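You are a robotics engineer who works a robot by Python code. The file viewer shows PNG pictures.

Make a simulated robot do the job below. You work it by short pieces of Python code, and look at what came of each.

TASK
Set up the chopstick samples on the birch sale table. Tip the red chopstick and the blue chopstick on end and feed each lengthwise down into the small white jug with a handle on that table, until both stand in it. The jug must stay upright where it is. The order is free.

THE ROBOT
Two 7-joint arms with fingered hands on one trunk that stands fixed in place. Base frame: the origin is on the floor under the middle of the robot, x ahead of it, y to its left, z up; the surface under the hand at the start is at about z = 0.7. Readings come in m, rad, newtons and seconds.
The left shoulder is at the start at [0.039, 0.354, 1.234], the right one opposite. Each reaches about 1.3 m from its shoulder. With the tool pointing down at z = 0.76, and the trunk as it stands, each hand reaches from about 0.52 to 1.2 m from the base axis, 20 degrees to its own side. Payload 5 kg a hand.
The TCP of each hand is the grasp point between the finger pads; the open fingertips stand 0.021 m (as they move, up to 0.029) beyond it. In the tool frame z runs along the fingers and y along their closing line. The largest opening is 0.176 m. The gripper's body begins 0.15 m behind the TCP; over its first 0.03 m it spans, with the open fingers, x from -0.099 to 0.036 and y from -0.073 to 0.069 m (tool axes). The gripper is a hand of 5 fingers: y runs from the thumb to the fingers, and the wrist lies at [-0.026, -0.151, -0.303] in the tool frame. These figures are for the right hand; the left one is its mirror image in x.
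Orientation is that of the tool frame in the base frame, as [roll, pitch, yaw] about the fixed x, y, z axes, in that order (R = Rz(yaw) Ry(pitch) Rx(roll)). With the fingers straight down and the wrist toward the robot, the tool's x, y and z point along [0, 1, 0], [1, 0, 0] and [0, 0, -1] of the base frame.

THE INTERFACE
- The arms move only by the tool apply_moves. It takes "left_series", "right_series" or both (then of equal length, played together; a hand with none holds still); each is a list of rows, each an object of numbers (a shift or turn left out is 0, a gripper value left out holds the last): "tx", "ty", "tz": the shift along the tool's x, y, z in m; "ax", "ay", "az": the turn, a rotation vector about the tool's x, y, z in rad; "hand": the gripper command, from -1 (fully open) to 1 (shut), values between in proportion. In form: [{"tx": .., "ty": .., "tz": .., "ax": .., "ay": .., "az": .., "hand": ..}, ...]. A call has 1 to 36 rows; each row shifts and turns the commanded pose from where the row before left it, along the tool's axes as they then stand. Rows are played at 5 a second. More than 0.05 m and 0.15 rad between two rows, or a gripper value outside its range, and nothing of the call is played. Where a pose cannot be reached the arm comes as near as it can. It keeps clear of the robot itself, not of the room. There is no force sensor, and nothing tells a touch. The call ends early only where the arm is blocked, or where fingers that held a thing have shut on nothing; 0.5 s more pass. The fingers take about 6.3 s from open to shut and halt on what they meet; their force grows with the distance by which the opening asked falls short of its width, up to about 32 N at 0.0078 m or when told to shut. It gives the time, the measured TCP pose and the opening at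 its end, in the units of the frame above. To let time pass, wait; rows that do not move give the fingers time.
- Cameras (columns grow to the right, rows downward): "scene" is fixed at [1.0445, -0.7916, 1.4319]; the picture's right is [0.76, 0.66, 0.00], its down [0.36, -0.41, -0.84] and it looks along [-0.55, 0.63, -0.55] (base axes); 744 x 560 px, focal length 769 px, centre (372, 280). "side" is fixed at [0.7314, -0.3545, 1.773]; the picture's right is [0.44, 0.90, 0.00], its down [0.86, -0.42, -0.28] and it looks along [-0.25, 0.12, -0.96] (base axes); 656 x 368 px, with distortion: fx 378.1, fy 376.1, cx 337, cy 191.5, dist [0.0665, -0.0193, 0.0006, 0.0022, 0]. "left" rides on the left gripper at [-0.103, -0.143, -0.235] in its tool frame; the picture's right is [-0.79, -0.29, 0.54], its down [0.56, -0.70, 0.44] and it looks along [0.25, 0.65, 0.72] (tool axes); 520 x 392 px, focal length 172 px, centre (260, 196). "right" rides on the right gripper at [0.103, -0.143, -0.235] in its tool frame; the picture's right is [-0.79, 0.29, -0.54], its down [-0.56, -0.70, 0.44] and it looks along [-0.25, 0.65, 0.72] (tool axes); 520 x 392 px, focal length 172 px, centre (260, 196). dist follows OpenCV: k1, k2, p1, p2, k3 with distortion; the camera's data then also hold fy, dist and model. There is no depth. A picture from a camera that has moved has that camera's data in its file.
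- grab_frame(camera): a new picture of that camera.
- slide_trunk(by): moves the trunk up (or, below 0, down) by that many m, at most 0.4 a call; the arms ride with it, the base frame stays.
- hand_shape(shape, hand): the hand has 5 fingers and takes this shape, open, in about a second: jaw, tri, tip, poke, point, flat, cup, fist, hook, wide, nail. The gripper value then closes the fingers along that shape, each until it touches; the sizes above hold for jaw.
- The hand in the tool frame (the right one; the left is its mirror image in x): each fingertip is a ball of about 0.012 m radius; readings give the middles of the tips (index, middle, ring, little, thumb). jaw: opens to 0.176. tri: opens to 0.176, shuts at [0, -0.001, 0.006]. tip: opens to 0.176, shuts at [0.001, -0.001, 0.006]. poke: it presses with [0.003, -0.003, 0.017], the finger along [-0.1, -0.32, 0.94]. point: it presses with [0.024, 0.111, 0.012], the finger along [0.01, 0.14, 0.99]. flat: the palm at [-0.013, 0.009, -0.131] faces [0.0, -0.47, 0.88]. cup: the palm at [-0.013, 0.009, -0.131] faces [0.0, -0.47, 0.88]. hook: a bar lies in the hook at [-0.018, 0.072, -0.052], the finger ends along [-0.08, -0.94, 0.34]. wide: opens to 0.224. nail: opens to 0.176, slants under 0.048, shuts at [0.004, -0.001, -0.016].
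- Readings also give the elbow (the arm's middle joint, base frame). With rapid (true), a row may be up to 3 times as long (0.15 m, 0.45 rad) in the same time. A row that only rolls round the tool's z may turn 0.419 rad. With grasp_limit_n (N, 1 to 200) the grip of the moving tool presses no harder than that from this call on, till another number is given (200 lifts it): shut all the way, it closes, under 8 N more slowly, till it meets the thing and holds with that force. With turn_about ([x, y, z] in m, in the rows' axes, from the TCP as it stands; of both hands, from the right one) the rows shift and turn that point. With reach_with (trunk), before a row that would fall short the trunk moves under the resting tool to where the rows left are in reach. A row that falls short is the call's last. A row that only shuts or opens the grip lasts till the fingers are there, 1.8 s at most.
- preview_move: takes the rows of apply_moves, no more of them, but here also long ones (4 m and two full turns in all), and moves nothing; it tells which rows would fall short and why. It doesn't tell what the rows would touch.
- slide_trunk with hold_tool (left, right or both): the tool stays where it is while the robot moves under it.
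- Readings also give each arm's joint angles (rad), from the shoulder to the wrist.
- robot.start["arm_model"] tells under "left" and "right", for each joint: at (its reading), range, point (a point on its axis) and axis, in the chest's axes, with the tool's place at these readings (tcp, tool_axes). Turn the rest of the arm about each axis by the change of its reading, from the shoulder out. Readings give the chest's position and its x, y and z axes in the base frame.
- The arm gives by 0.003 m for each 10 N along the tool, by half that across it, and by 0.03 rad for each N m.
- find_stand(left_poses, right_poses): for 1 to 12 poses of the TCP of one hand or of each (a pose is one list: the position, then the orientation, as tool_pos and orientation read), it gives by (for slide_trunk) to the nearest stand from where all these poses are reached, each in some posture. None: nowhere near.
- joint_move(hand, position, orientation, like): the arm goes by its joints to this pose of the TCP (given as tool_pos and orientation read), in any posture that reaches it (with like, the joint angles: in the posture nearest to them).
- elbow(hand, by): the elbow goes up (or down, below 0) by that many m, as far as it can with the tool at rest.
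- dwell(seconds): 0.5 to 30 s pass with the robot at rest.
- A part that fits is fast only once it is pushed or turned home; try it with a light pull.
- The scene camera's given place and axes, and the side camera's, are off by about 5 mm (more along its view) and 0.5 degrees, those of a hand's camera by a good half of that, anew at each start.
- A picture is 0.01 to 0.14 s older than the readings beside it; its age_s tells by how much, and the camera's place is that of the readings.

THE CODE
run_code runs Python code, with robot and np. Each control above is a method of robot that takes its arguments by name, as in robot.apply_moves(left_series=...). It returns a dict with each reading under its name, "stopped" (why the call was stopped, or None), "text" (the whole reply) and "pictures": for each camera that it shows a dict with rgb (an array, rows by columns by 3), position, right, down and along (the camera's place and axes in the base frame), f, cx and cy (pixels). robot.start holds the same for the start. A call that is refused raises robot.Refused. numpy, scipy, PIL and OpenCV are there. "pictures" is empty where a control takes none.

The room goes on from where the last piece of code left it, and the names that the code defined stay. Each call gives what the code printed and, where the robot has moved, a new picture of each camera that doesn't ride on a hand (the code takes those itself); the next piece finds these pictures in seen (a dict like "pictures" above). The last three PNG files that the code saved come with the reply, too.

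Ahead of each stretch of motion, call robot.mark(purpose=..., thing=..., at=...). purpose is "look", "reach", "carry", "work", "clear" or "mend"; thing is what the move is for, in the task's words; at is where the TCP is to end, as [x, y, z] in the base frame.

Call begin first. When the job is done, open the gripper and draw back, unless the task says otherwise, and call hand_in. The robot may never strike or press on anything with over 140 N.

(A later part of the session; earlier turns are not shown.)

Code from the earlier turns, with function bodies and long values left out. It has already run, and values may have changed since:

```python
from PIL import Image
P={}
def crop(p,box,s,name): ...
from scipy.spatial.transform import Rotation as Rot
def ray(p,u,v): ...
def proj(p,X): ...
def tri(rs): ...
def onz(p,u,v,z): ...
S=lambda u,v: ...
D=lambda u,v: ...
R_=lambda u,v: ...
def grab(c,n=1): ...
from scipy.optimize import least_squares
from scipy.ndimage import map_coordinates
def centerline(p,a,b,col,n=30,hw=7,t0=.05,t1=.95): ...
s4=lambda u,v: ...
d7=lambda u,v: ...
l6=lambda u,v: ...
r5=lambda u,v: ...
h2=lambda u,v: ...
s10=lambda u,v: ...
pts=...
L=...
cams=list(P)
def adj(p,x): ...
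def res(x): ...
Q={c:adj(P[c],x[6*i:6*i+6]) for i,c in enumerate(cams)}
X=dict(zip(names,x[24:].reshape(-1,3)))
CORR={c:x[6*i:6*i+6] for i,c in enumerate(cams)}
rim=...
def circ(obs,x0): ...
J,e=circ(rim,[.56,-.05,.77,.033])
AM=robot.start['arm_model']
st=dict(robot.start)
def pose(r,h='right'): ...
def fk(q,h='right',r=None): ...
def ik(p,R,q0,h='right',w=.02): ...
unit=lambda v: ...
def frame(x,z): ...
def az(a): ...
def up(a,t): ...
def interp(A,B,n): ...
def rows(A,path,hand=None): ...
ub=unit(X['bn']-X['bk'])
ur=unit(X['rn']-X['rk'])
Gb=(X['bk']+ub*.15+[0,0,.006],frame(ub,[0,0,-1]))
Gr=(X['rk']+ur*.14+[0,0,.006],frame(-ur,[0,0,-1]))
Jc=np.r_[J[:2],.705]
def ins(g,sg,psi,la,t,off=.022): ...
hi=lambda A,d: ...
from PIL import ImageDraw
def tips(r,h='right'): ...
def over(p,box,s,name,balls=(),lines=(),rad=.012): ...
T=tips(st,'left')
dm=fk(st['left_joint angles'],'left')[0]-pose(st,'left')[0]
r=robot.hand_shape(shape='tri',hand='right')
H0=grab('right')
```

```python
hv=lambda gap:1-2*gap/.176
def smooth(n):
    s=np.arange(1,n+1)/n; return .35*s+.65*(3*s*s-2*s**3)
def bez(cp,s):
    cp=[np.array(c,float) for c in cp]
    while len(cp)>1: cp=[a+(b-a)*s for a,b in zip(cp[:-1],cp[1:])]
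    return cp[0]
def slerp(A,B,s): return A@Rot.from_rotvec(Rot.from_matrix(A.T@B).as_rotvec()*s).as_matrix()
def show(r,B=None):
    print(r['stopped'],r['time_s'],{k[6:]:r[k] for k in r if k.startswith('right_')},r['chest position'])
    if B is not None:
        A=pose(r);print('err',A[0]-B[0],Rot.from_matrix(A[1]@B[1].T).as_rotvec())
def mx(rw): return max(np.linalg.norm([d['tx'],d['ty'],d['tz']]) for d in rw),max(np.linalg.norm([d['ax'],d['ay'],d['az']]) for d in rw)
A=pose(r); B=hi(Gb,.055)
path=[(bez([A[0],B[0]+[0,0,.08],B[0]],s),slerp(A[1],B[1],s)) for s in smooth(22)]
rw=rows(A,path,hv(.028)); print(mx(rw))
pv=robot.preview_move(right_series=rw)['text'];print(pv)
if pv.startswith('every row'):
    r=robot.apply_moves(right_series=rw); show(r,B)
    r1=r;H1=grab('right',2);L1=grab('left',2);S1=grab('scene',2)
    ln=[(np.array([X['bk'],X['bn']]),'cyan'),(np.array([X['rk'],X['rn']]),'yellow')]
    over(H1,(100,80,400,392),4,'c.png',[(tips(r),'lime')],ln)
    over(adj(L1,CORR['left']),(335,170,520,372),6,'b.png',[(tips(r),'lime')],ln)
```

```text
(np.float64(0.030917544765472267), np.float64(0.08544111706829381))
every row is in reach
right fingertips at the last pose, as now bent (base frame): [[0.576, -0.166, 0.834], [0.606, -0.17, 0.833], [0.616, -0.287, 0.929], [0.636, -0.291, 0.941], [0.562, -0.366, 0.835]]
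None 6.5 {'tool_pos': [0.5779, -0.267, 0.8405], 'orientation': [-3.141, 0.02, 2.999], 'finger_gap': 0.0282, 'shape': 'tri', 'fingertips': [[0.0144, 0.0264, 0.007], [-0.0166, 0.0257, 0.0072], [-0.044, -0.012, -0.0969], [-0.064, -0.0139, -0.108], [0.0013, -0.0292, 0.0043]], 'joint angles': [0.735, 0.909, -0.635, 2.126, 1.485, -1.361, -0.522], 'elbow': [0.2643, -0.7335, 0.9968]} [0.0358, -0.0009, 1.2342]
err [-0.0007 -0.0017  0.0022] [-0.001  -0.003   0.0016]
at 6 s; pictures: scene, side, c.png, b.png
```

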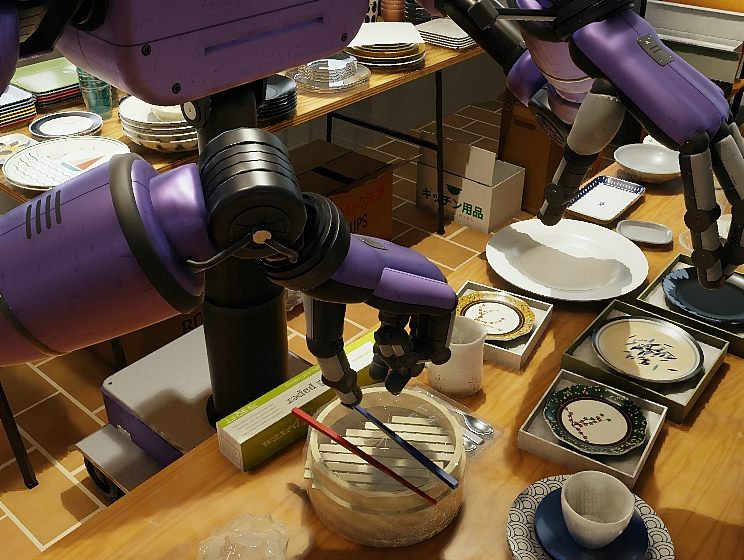

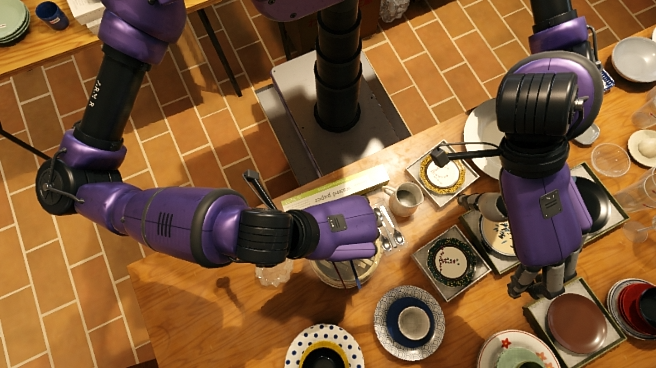

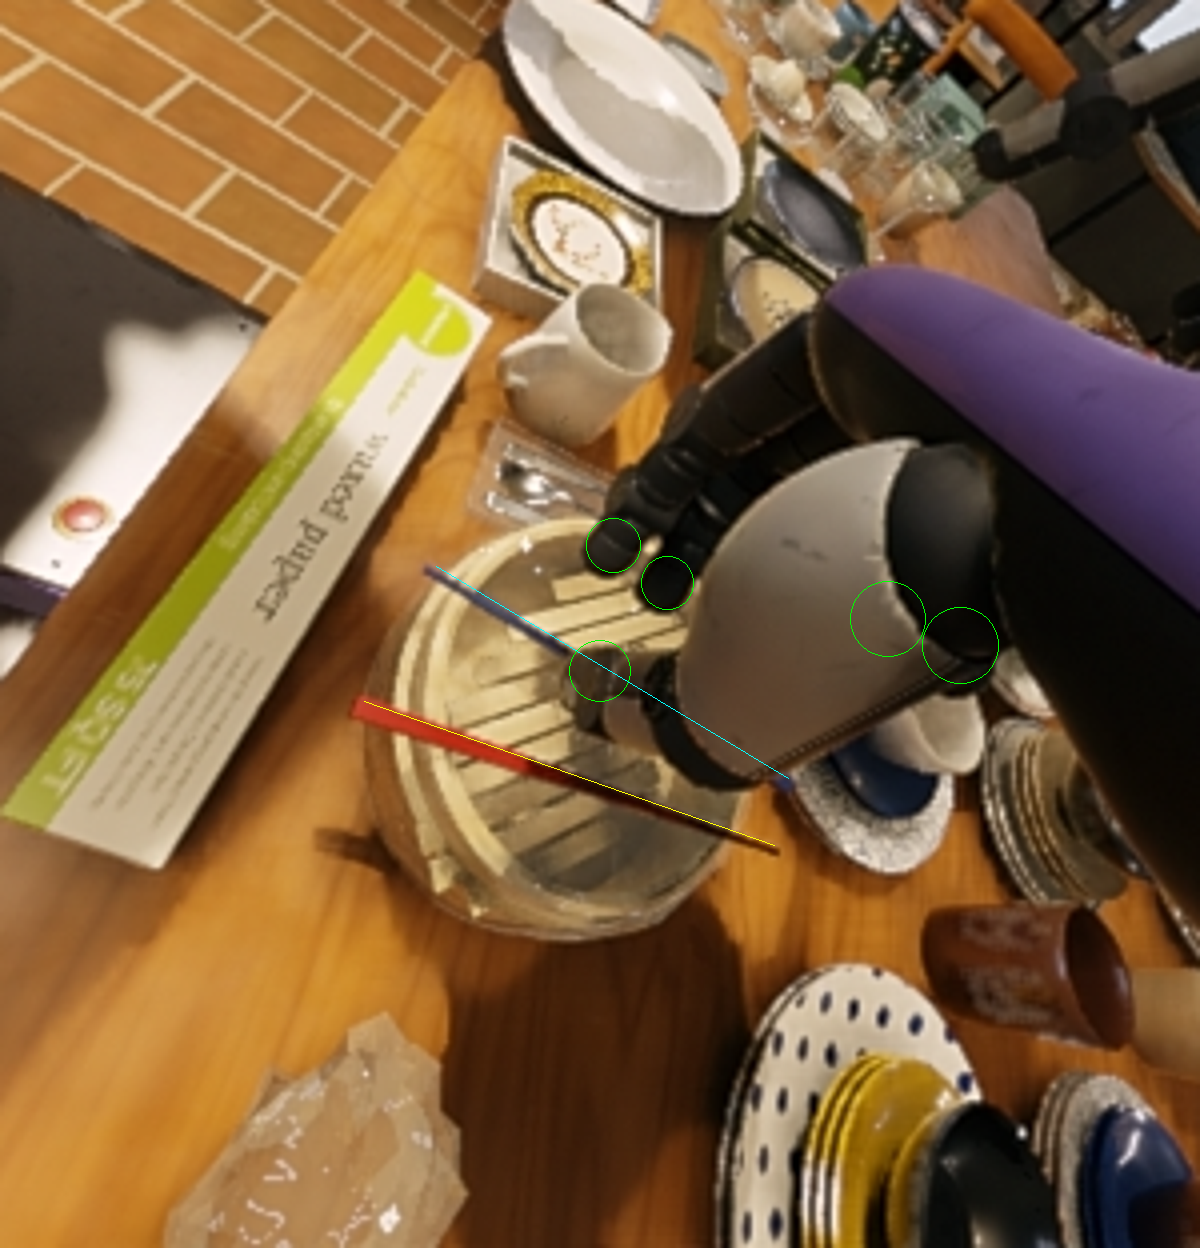

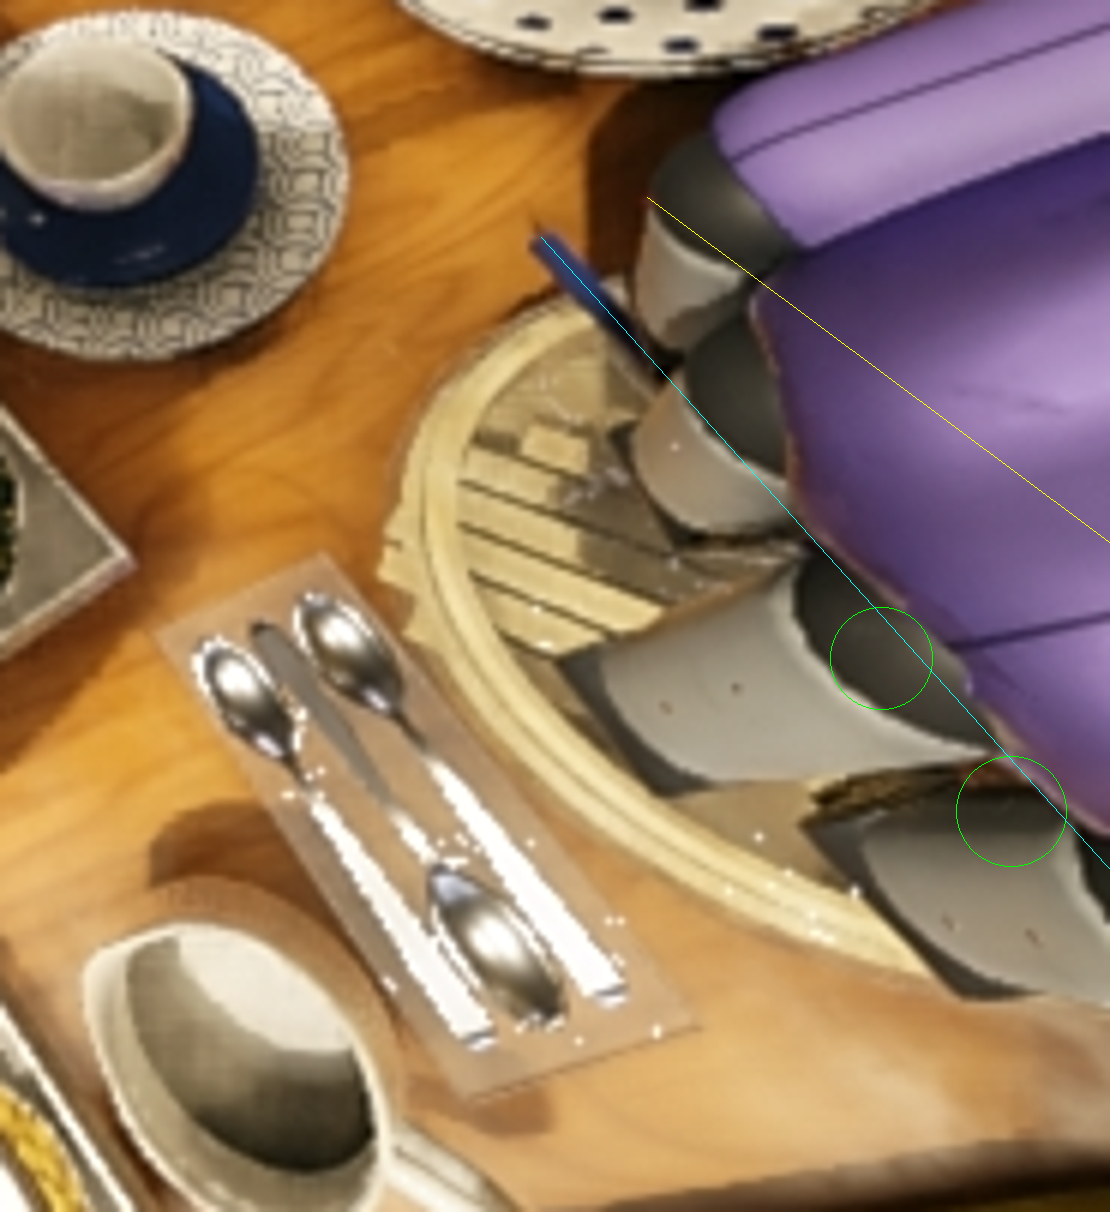

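```python
def adjc(p,x):
    q=dict(p); C=np.stack([p['right'],p['down'],p['along']],1)
    q['position']=p['position']+C@x[:3]; C2=C@Rot.from_rotvec(x[3:6]).as_matrix()
    q['right'],q['down'],q['along']=C2.T; return q
V={'scene':('scene',P['scene']),'side':('side',P['side']),'left':('left',P['left']),'right':('right',P['right']),'h1':('right',H1)}
g4=lambda u,v:(100+u/4,80+v/4)
pts['rk']['h1']=g4(354,706); pts['rn']['h1']=g4(779,850); pts['bn']['h1']=g4(425,568); pts['sp']['h1']=g4(672,335); pts['bag2']['h1']=g4(497,420)
pts['wp1']={'scene':s4(468,130),'h1':g4(419,269)}
pts['wp2']={'scene':s4(565,185),'h1':g4(492,320),'side':d7(697,140)}
pts['wp3']={'scene':h2(481,888),'h1':g4(160,870),'side':h2(573,437),'right':h2(57,617)}
pts['yb']={'scene':h2(934,562),'h1':g4(508,138),'side':h2(888,280)}
pts['yb2']={'scene':s10(340,212),'h1':g4(482,266),'side':d7(815,65)}
def centerline2(p,a,b,n=30,hw=7,t0=.05,t1=.95,thr=.62):
    im=p['rgb'].astype(float); sc=im[...,1]
    a=np.array(a,float);b=np.array(b,float);d=(b-a)/np.linalg.norm(b-a);nn=np.array([-d[1],d[0]])
    out=[];ts=np.linspace(-hw,hw,141)
    for t in np.linspace(t0,t1,n):
        c=a+(b-a)*t; q=c+ts[:,None]*nn
        v=map_coordinates(im[...,1]/(im[...,0]+1),[q[:,1]-.5,q[:,0]-.5],order=1); m=v<thr
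        if m.sum()<5 or m[0] or m[-1]: continue
        out.append([*(c+ts[m].mean()*nn),m.sum()*(ts[1]-ts[0]),t])
    return np.array(out)
L[('red','scene')]=centerline2(P['scene'],pts['rk']['scene'],pts['rn']['scene'],hw=8,t1=.88); print(L[('red','scene')][::3,2:].T)
L[('red','h1')]=centerline2(H1,pts['rk']['h1'],pts['rn']['h1'],hw=6,t0=.1,t1=.36,n=10,thr=.55)
L[('blue','h1')]=centerline(H1,pts['bn']['h1'],g4(560,650),'blue',hw=5,n=12)
names=list(pts)
X0=np.array([tri([ray(V[c][1],*uv) for c,uv in pts[n].items()])[0] for n in names])
def views(x): return {v:adjc(p,x[6*cams.index(c):][:6]) for v,(c,p) in V.items()}
def res(x):
    Q=views(x); X=dict(zip(names,x[24:].reshape(-1,3))); r=[]
    for i,c in enumerate(cams):
        k=1 if i<2 else .55
        r+=list(x[6*i:6*i+3]/(np.array([.003,.003,.005])*k))+list(x[6*i+3:6*i+6]/(.006*k))
    for n in names:
        for c,uv in pts[n].items(): r+=list((proj(Q[c],X[n])[0]-uv)/(.5 if len(n)==2 and n[0] in 'rb' else .8))
    for (col,c),l in L.items():
        a,b=proj(Q[c],[X[col[0]+'k'],X[col[0]+'n']]); d=(b-a)/np.linalg.norm(b-a)
        r+=list(((l[:,:2]-a)@[-d[1],d[0]])/(.25*np.sqrt(len(l))))
    r+=[(X['rk'][2]-X['bk'][2])/.0007,(X['rn'][2]-X['bn'][2])/.0007]
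    return np.array(r)
sol=least_squares(res,np.r_[np.zeros(24),X0.ravel()],loss='soft_l1',f_scale=2,x_scale=.005)
x=sol.x; Q=views(x); X=dict(zip(names,x[24:].reshape(-1,3))); CC={c:x[6*i:6*i+6] for i,c in enumerate(cams)}
sd=np.sqrt(np.diag(np.linalg.inv(sol.jac.T@sol.jac))); print(CC)
for i,n in enumerate(names): print(n,X[n],sd[24+3*i:27+3*i],{c:(proj(Q[c],X[n])[0]-uv).round(1).tolist() for c,uv in pts[n].items()})
print(np.linalg.norm(X['rk']-X['rn']),np.linalg.norm(X['bk']-X['bn']))
rim['h1']=[g4(*a) for a in[(577,305),(585,340),(610,365),(640,375),(595,284),(625,290)]]
J,e=circ(rim,[.56,-.05,.77,.033]);print('jug rim',J,e)
ln=[(np.array([X['bk'],X['bn']]),'cyan'),(np.array([X['rk'],X['rn']]),'yellow')]
over(Q['h1'],(170,130,320,310),7,'c.png',[(tips(r),'lime')],ln)
over(adjc(S1,CC['scene']),(290,280,480,430),6,'a.png',[(tips(r),'lime')],ln)
```

```text
[[10.5143  8.5714  8.      7.6571  6.2857  4.6857  2.8571  2.5143  2.0571
   2.4   ]
 [ 0.05    0.1359  0.2217  0.3076  0.3934  0.4793  0.5652  0.651   0.7369
   0.8228]]
{'scene': array([-0.002 , -0.0016, -0.0013,  0.007 , -0.0024, -0.0014]), 'side': array([-0.0003, -0.0005, -0.    ,  0.0002, -0.0023, -0.0056]), 'left': array([ 0.0001,  0.0011, -0.0021, -0.0024,  0.0005,  0.0004]), 'right': array([ 0.0005, -0.0007,  0.006 , -0.0026,  0.0026,  0.0025])}
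rk [ 0.5019 -0.3212  0.7815] [0.0009 0.0011 0.0029] {'scene': [-0.2, -0.1], 'side': [0.1, -0.1], 'h1': [0.2, 0.2]}
rn [ 0.7219 -0.3204  0.7781] [0.0014 0.0012 0.0029] {'scene': [-0.4, 0.8], 'side': [-0.1, -0.4], 'left': [-0.1, -0.0], 'right': [0.5, -0.4], 'h1': [-0.6, 0.1]}
bn [ 0.5071 -0.2566  0.7786] [0.001  0.0013 0.0029] {'scene': [0.2, -0.2], 'side': [0.1, 0.0], 'h1': [0.1, -0.1]}
bk [ 0.7247 -0.2878  0.7823] [0.0014 0.0013 0.0029] {'scene': [0.4, -0.2], 'side': [0.3, -0.0], 'left': [0.0, 0.3], 'right': [-0.3, -0.4]}
c1 [ 0.7042 -0.1136  0.7234] [0.0016 0.0023 0.0038] {'scene': [0.1, -0.1], 'side': [0.5, -0.9], 'left': [0.2, -0.8], 'right': [0.0, 0.5]}
c2 [ 0.8534 -0.0908  0.7204] [0.0022 0.0026 0.0039] {'scene': [-0.8, -0.2], 'side': [1.0, 1.3], 'left': [-1.1, -0.2], 'right': [-0.0, 0.7]}
sp [ 0.5945 -0.0321  0.7872] [0.0016 0.0027 0.0038] {'scene': [0.7, -0.2], 'side': [-0.6, 2.6], 'left': [0.4, 0.0], 'h1': [-1.2, -2.1]}
bag [ 0.6793 -0.1066  0.7066] [0.0018 0.0026 0.0042] {'scene': [0.2, -0.0], 'left': [0.2, 0.1]}
bag2 [ 0.5289 -0.1047  0.7033] [0.0016 0.0024 0.0041] {'scene': [0.1, 0.3], 'left': [0.2, 0.2], 'h1': [0.5, -0.3]}
cup [ 0.8532 -0.2065  0.7841] [0.002  0.002  0.0033] {'scene': [-0.0, -0.4], 'side': [0.1, -0.1], 'left': [-0.5, 0.5], 'right': [1.4, 0.5]}
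bowl [ 0.8459 -0.4494  0.7929] [0.0027 0.0022 0.0044] {'left': [0.1, 0.3], 'right': [0.3, -0.3]}
wp1 [ 0.4414 -0.0695  0.7483] [0.0022 0.0039 0.0046] {'scene': [0.2, -0.3], 'h1': [-0.3, 0.4]}
wp2 [ 0.4928 -0.0755  0.7508] [0.0018 0.003  0.004 ] {'scene': [0.1, 0.1], 'h1': [0.1, 0.0], 'side': [-0.2, -0.2]}
wp3 [ 0.4692 -0.384   0.7474] [0.001  0.0012 0.0036] {'scene': [-0.7, 0.9], 'h1': [0.4, 1.1], 'side': [0.1, 0.2], 'right': [-9.0, -1.3]}
yb [0.4466 0.135  0.7252] [0.0024 0.0046 0.005 ] {'scene': [0.4, -0.2], 'h1': [-0.5, 0.0], 'side': [-0.4, 0.2]}
yb2 [ 0.4757 -0.0082  0.7233] [0.0021 0.0037 0.0045] {'scene': [0.3, 0.1], 'h1': [0.3, 0.3], 'side': [-0.7, -1.0]}
0.22003744444286238 0.21987437235809187
jug rim [ 0.5629 -0.0584  0.7871  0.0345] 0.0019137426597737733
at 6 s; pictures: c.png, a.png
```

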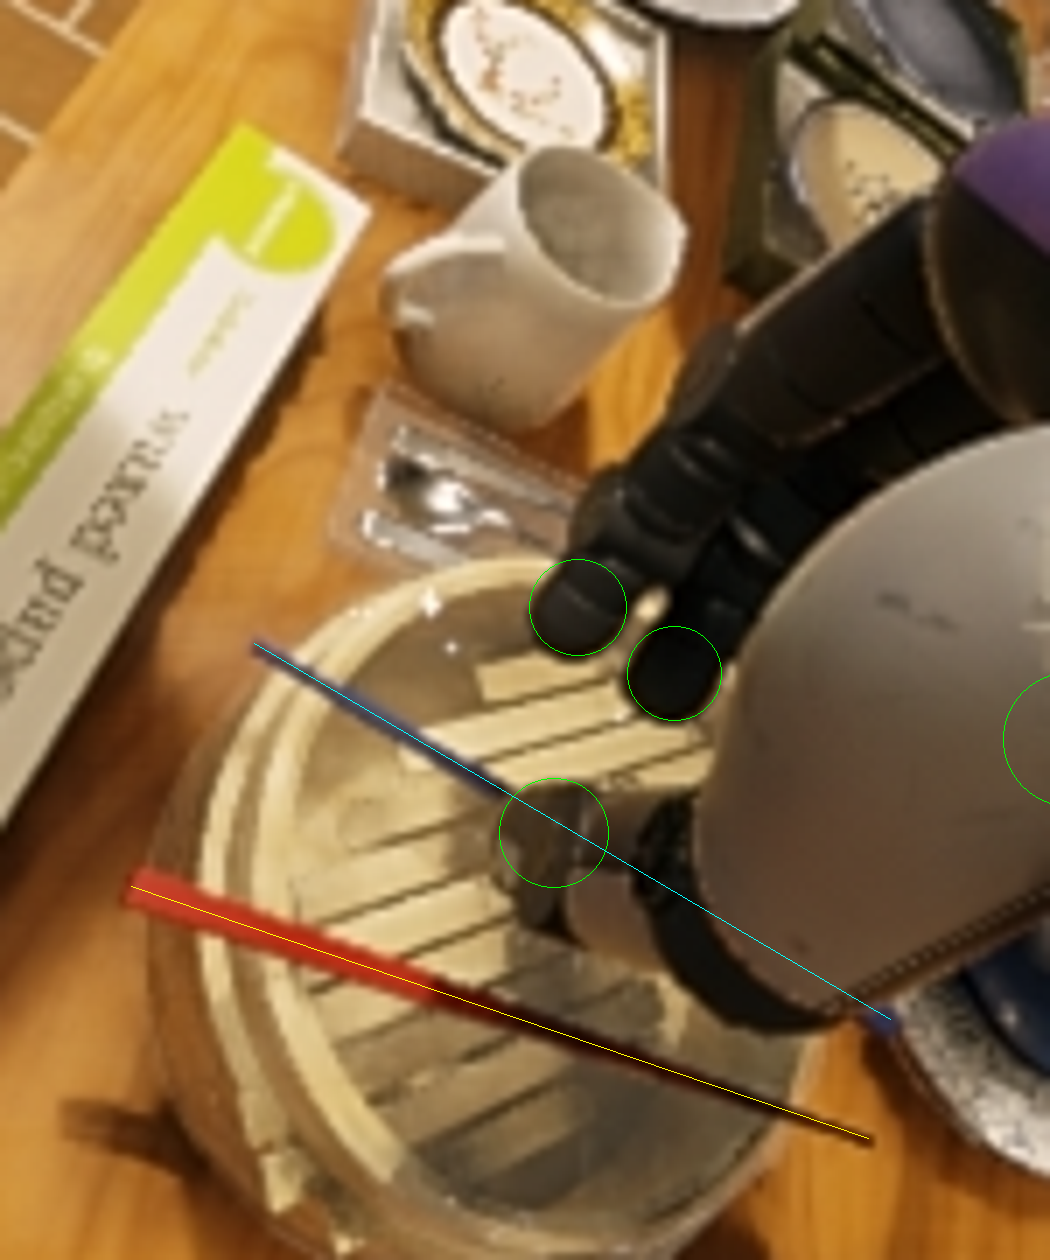

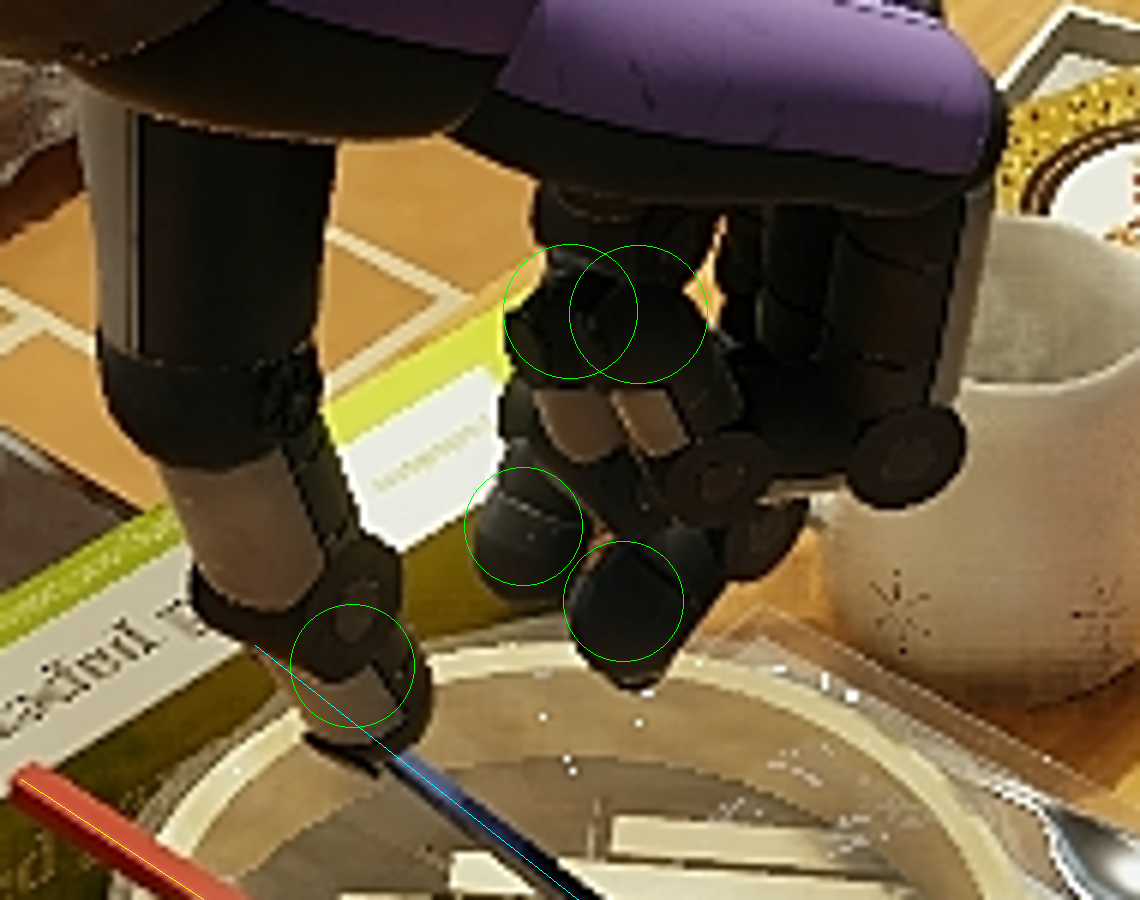

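```python
ub=unit(X['bn']-X['bk']); ur=unit(X['rn']-X['rk'])
pin=np.array([0,-.001,.005])
Rb=frame(ub,[0,0,-1]); Gb=(X['bk']+ub*.148-Rb@pin,Rb)
print(Gb[0])
robot.mark(purpose='reach',thing='blue chopstick',at=[float(v) for v in Gb[0]])
A=pose(r);B=Gb
path=[(bez([A[0],B[0]+[0,0,.025],B[0]],s),slerp(A[1],B[1],s)) for s in smooth(6)]
r=robot.apply_moves(right_series=rows(A,path)); show(r,B)
def look(r,ln=()):
    h=adjc(grab('right',2),CC['right']); s=adjc(grab('scene',2),CC['scene'])
    over(h,(170,130,320,310),7,'c.png',[(tips(r)[[0,1,4]],'lime')],ln)
    c=proj(s,pose(r)[0])[0].astype(int)
    over(s,(c[0]-100,c[1]-90,c[0]+100,c[1]+100),6,'a.png',[(tips(r)[[0,1,4]],'lime')],ln)
    return h,s
H2,S2=look(r,ln); r2=r
```

```text
[ 0.5783 -0.2658  0.7848]
None 8.1 {'tool_pos': [0.5789, -0.2665, 0.8033], 'orientation': [-3.132, 0.013, 2.994], 'finger_gap': 0.0301, 'shape': 'tri', 'fingertips': [[0.015, 0.0262, 0.0058], [-0.0166, 0.0257, 0.0072], [-0.044, -0.012, -0.0969], [-0.064, -0.0139, -0.108], [0.0013, -0.0292, 0.0043]], 'joint angles': [0.693, 0.899, -0.661, 2.1, 1.442, -1.328, -0.548], 'elbow': [0.254, -0.7321, 0.9822]} [0.0346, -0.0004, 1.2361]
err [ 0.0006 -0.0007  0.0185] [-0.009   0.005  -0.0053]
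at 8 s; pictures: scene, side, c.png, a.png
```

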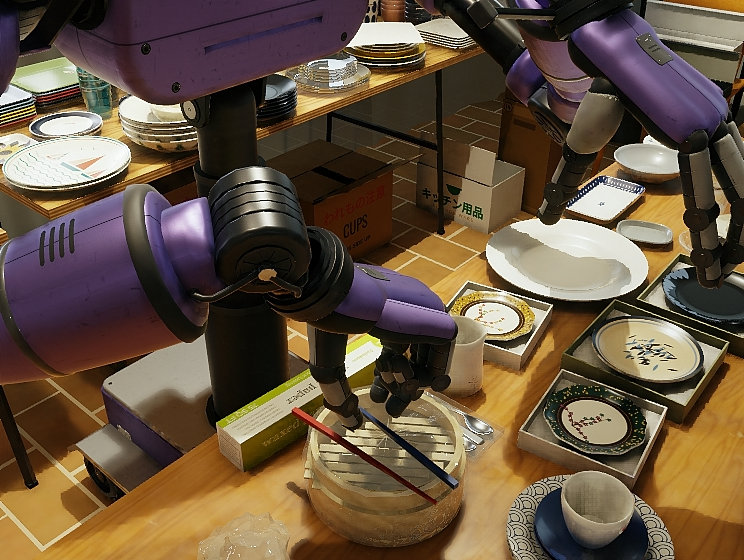

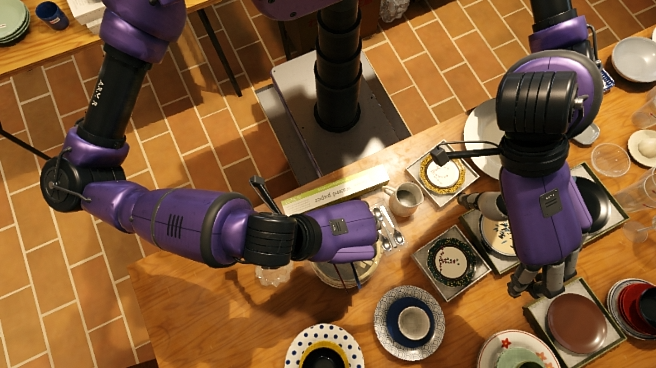

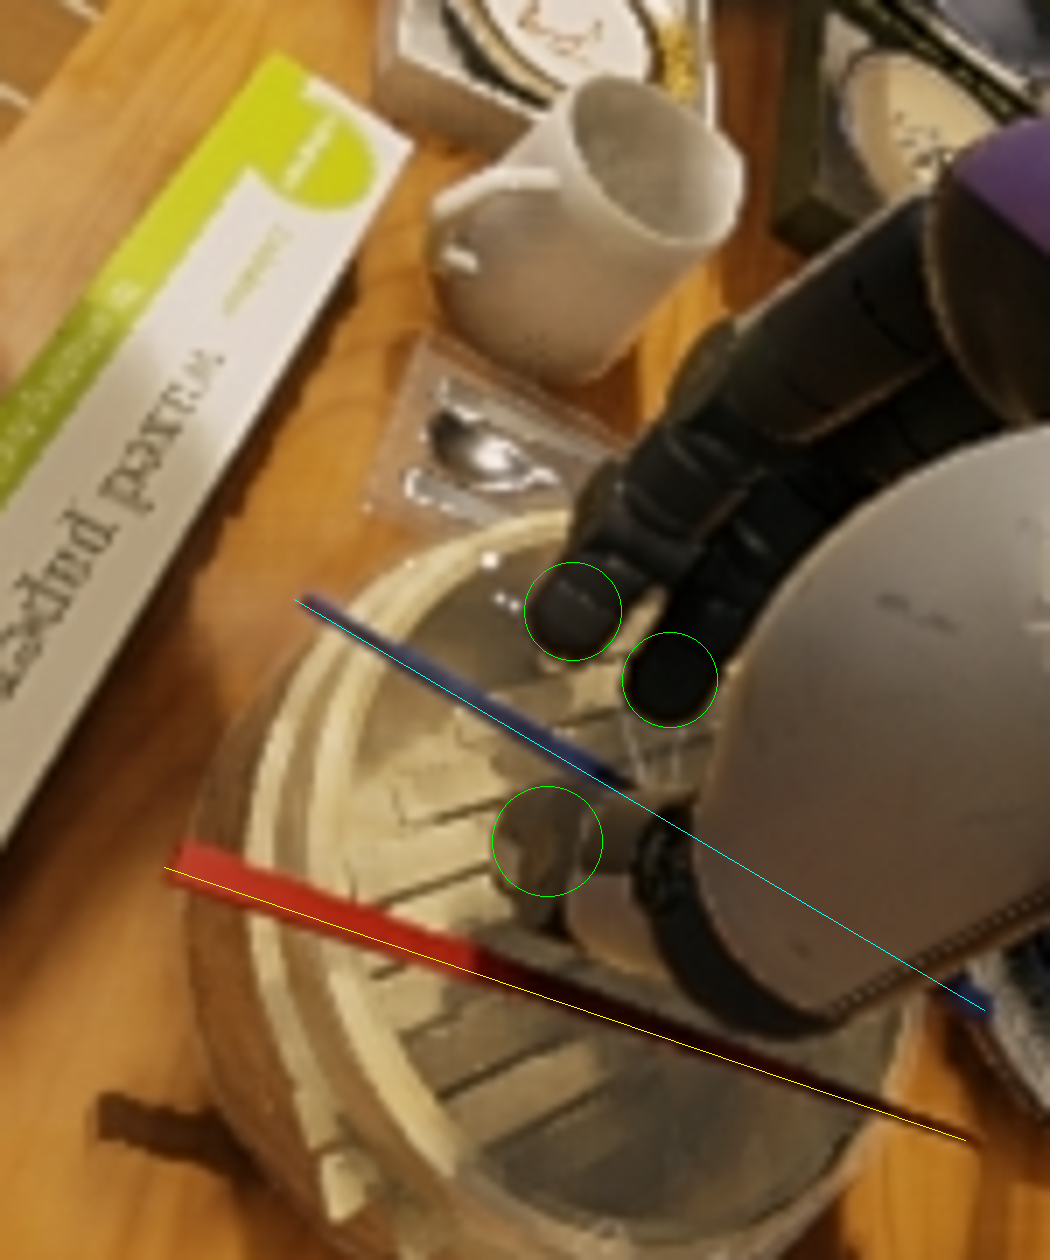

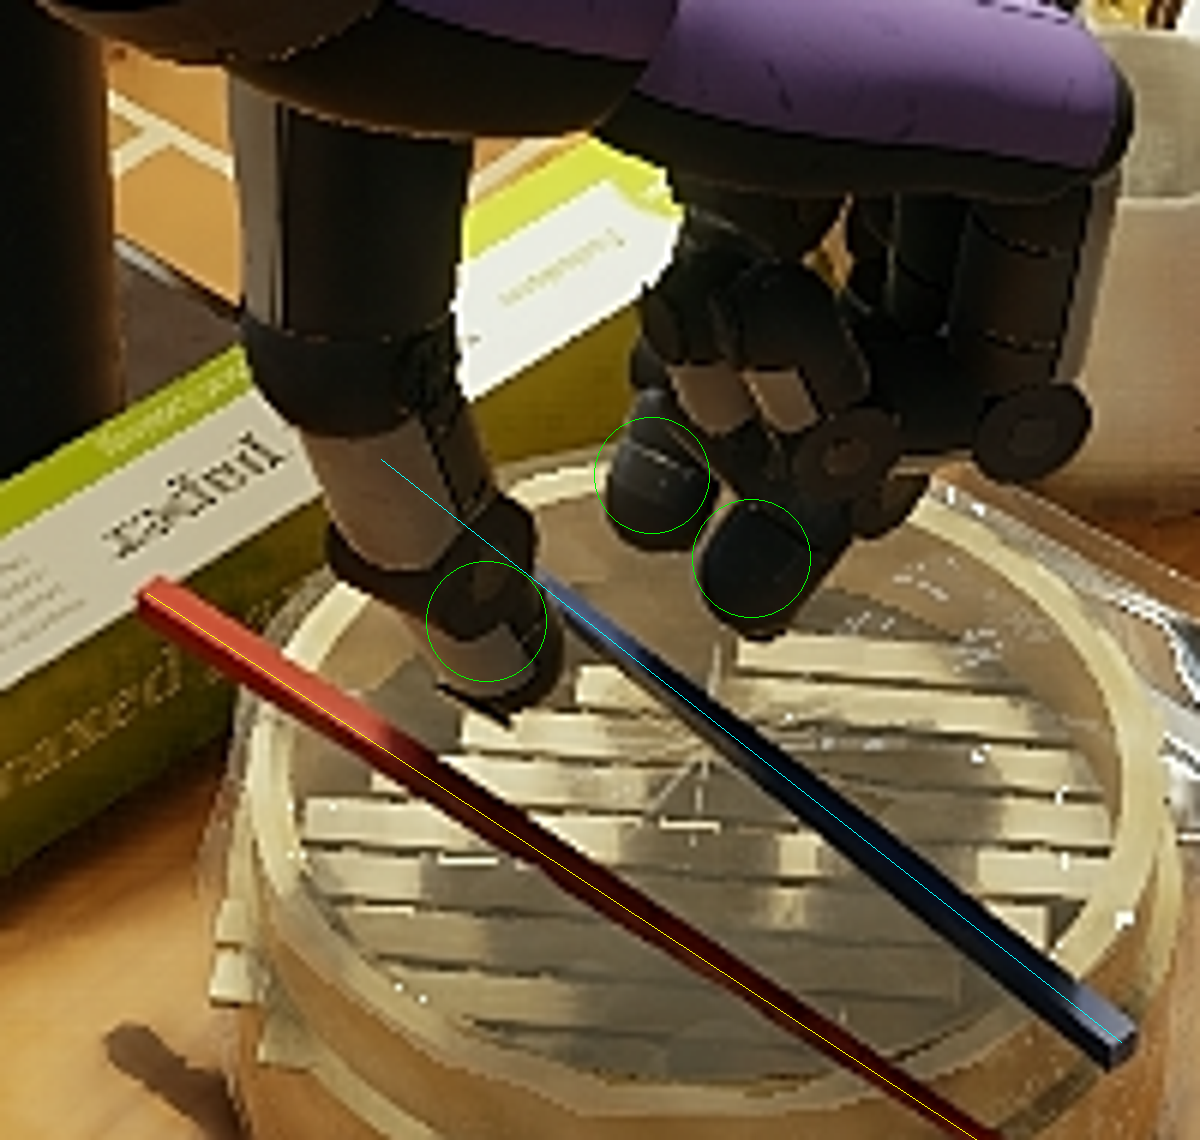

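```python
robot.mark(purpose='mend',thing='blue chopstick',at=[float(Gb[0][0]),float(Gb[0][1]),.835])
A=Gb;B=hi(Gb,.05)
r=robot.apply_moves(right_series=rows(A,[(A[0]+(B[0]-A[0])*s,A[1]) for s in smooth(4)])); show(r,B)
r3=r;H3=grab('right',2);S3=grab('scene',2)
r=robot.hand_shape(shape='nail',hand='right'); show(r,B)
H4,S4=look(r,ln)
```

```text
None 10.0 {'tool_pos': [0.5774, -0.2645, 0.8334], 'orientation': [3.138, 0.017, 2.996], 'finger_gap': 0.0268, 'shape': 'tri', 'fingertips': [[0.0149, 0.027, 0.007], [-0.0166, 0.0257, 0.0072], [-0.044, -0.012, -0.0969], [-0.064, -0.0139, -0.108], [-0.0014, -0.0287, 0.0054]], 'joint angles': [0.724, 0.909, -0.635, 2.122, 1.484, -1.351, -0.527], 'elbow': [0.2593, -0.7307, 0.9911]} [0.0359, 0.0004, 1.2351]
err [-0.0009  0.0013 -0.0014] [ 0.0035 -0.0009 -0.003 ]
None 10.9 {'tool_pos': [0.5774, -0.2645, 0.8335], 'orientation': [3.136, 0.019, 2.995], 'finger_gap': 0.161, 'shape': 'nail', 'fingertips': [[0.0008, 0.0985, 0.0052], [-0.0151, -0.0082, -0.0777], [-0.044, -0.012, -0.0969], [-0.064, -0.0139, -0.108], [0.0002, -0.1002, 0.004]], 'joint angles': [0.724, 0.909, -0.635, 2.124, 1.482, -1.351, -0.525], 'elbow': [0.2593, -0.7355, 0.9948]} [0.0359, 0.0004, 1.2351]
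err [-0.0009  0.0013 -0.0013] [ 0.0052 -0.0031 -0.004 ]
at 11 s; pictures: scene, side, c.png, a.png
```

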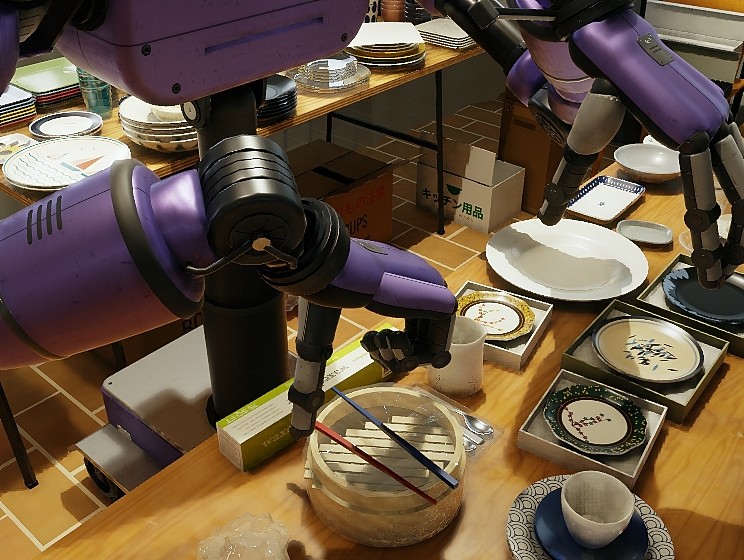

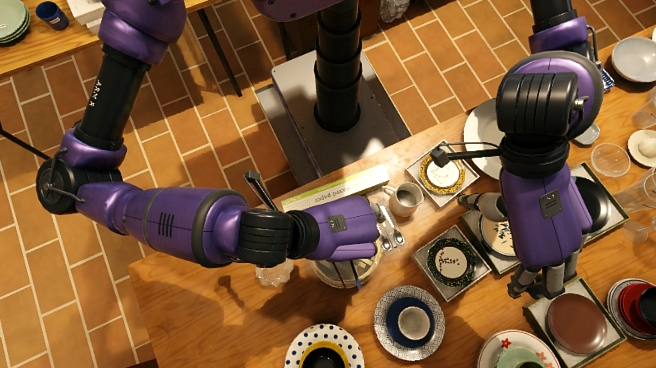

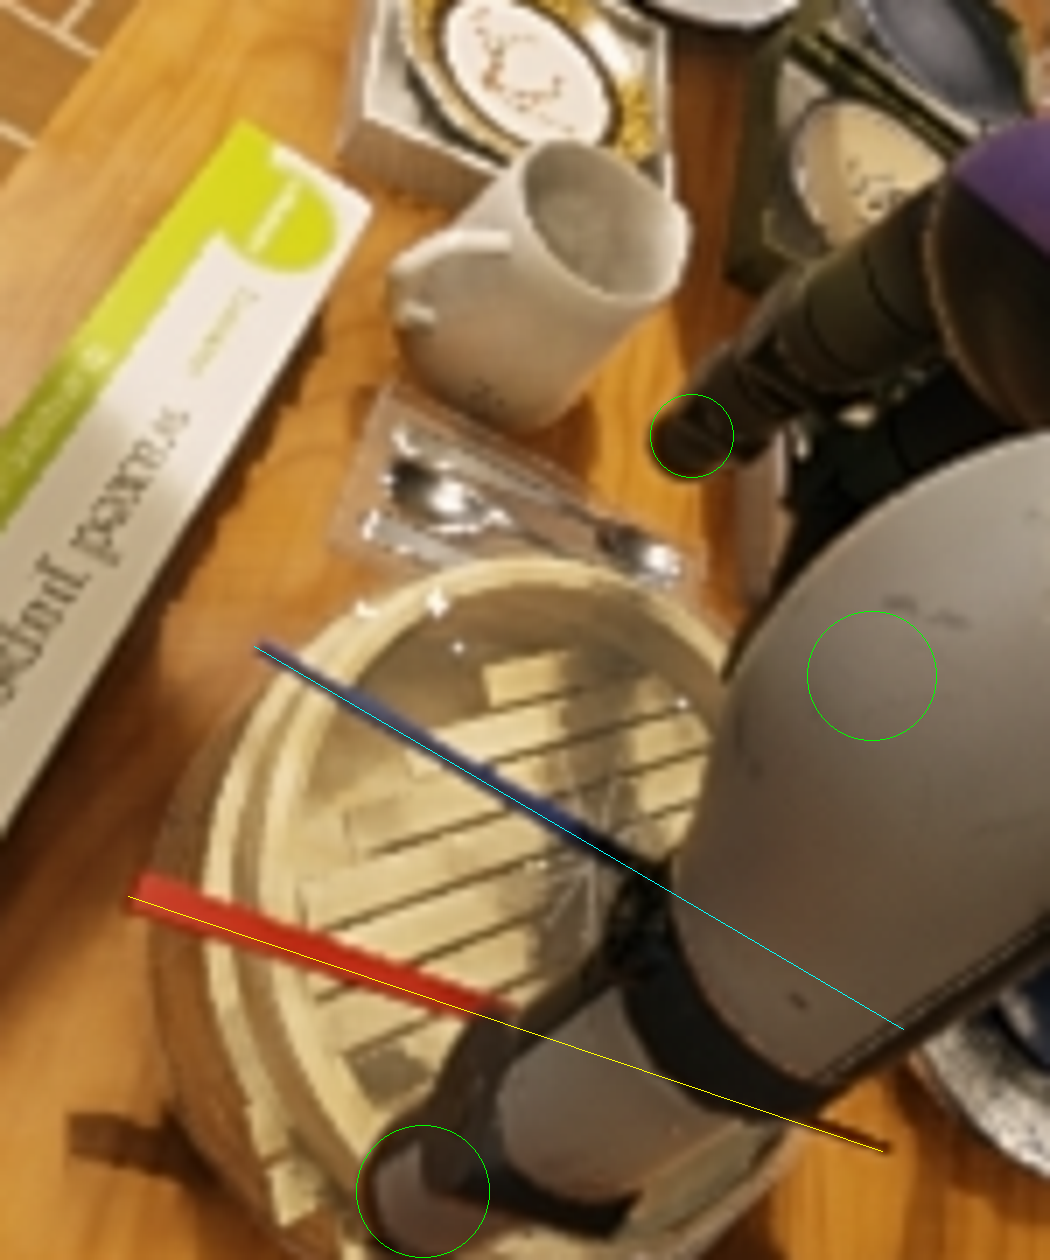

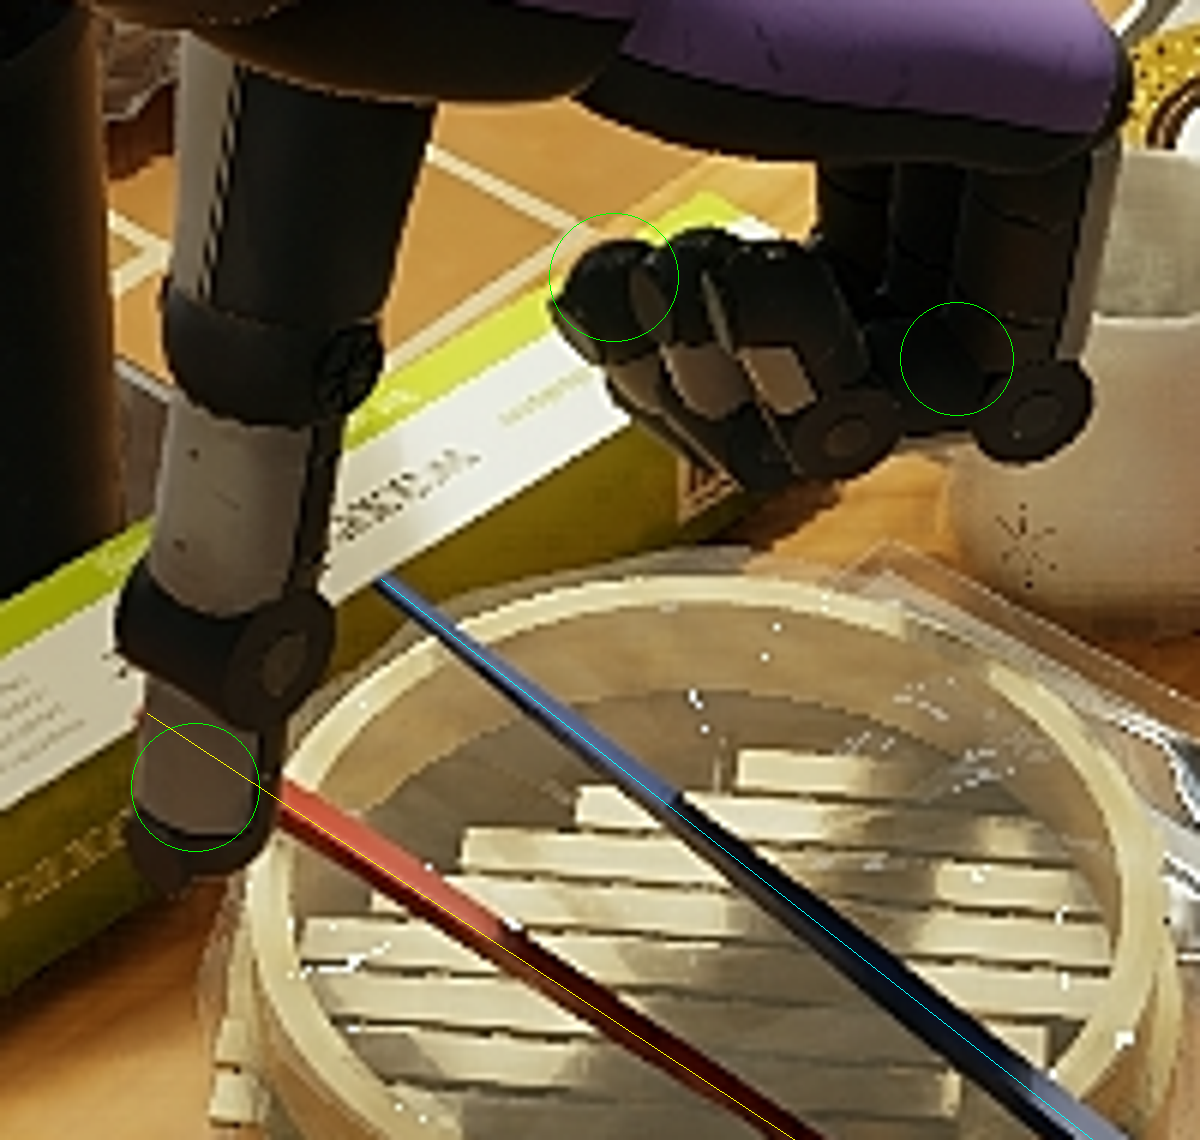

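```python
def in_tool(r,p,u,v,axis,val):
    t,R=pose(r);o,d=ray(p,u,v);o=R.T@(o-t);d=R.T@d;return o+d*(val-o[axis])/d[axis]
c=proj(S4,pose(r)[0])[0].astype(int)
for uv,xx in[((1033,412),-.085),((845,433),-.08)]: print(in_tool(r,S4,c[0]-100+uv[0]/6,c[1]-90+uv[1]/6,0,xx))
CMD=(B[0]+[-.0005,.001,-.0015],Rot.from_rotvec([.002,-.001,-.002]).as_matrix()@B[1])
ubh=unit(ub*[1,1,0]); Rb=frame(ubh,[0,0,-1]); gb=.142
pb=X['bk']+ub*gb-Rb@[.004,-.001,0]
B=(np.r_[pb[:2],.797],Rb)
robot.mark(purpose='reach',thing='blue chopstick',at=[float(pb[0]),float(pb[1]),.781])
n=30
path=[]
for i in range(1,n+1):
    s=i/n; p=CMD[0]+(B[0]-CMD[0])*min(1,s*1.3); p[2]=CMD[0][2]+(B[0][2]-CMD[0][2])*s**3
    path.append((p,slerp(CMD[1],B[1],s)))
r=robot.apply_moves(right_series=rows(CMD,path,hv(.017))); CMD=B; show(r,B)
H5,S5=look(r,ln); r5=r
```

```text
[-0.085   0.0328 -0.0656]
[-0.08   -0.0097 -0.0802]
None 19.9 {'tool_pos': [0.5893, -0.2665, 0.798], 'orientation': [3.139, 0.004, 3.001], 'finger_gap': 0.0171, 'shape': 'nail', 'fingertips': [[0.0109, 0.0215, -0.0134], [-0.0192, -0.0064, -0.082], [-0.044, -0.012, -0.0969], [-0.0634, -0.015, -0.1086], [0.0031, -0.0233, -0.0166]], 'joint angles': [0.698, 0.89, -0.66, 2.065, 1.461, -1.328, -0.583], 'elbow': [0.256, -0.725, 0.984]} [0.0359, 0.0004, 1.2351]
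err [0.001  0.0007 0.001 ] [ 0.002  -0.0043  0.0019]
at 20 s; pictures: scene, side, c.png, a.png
```

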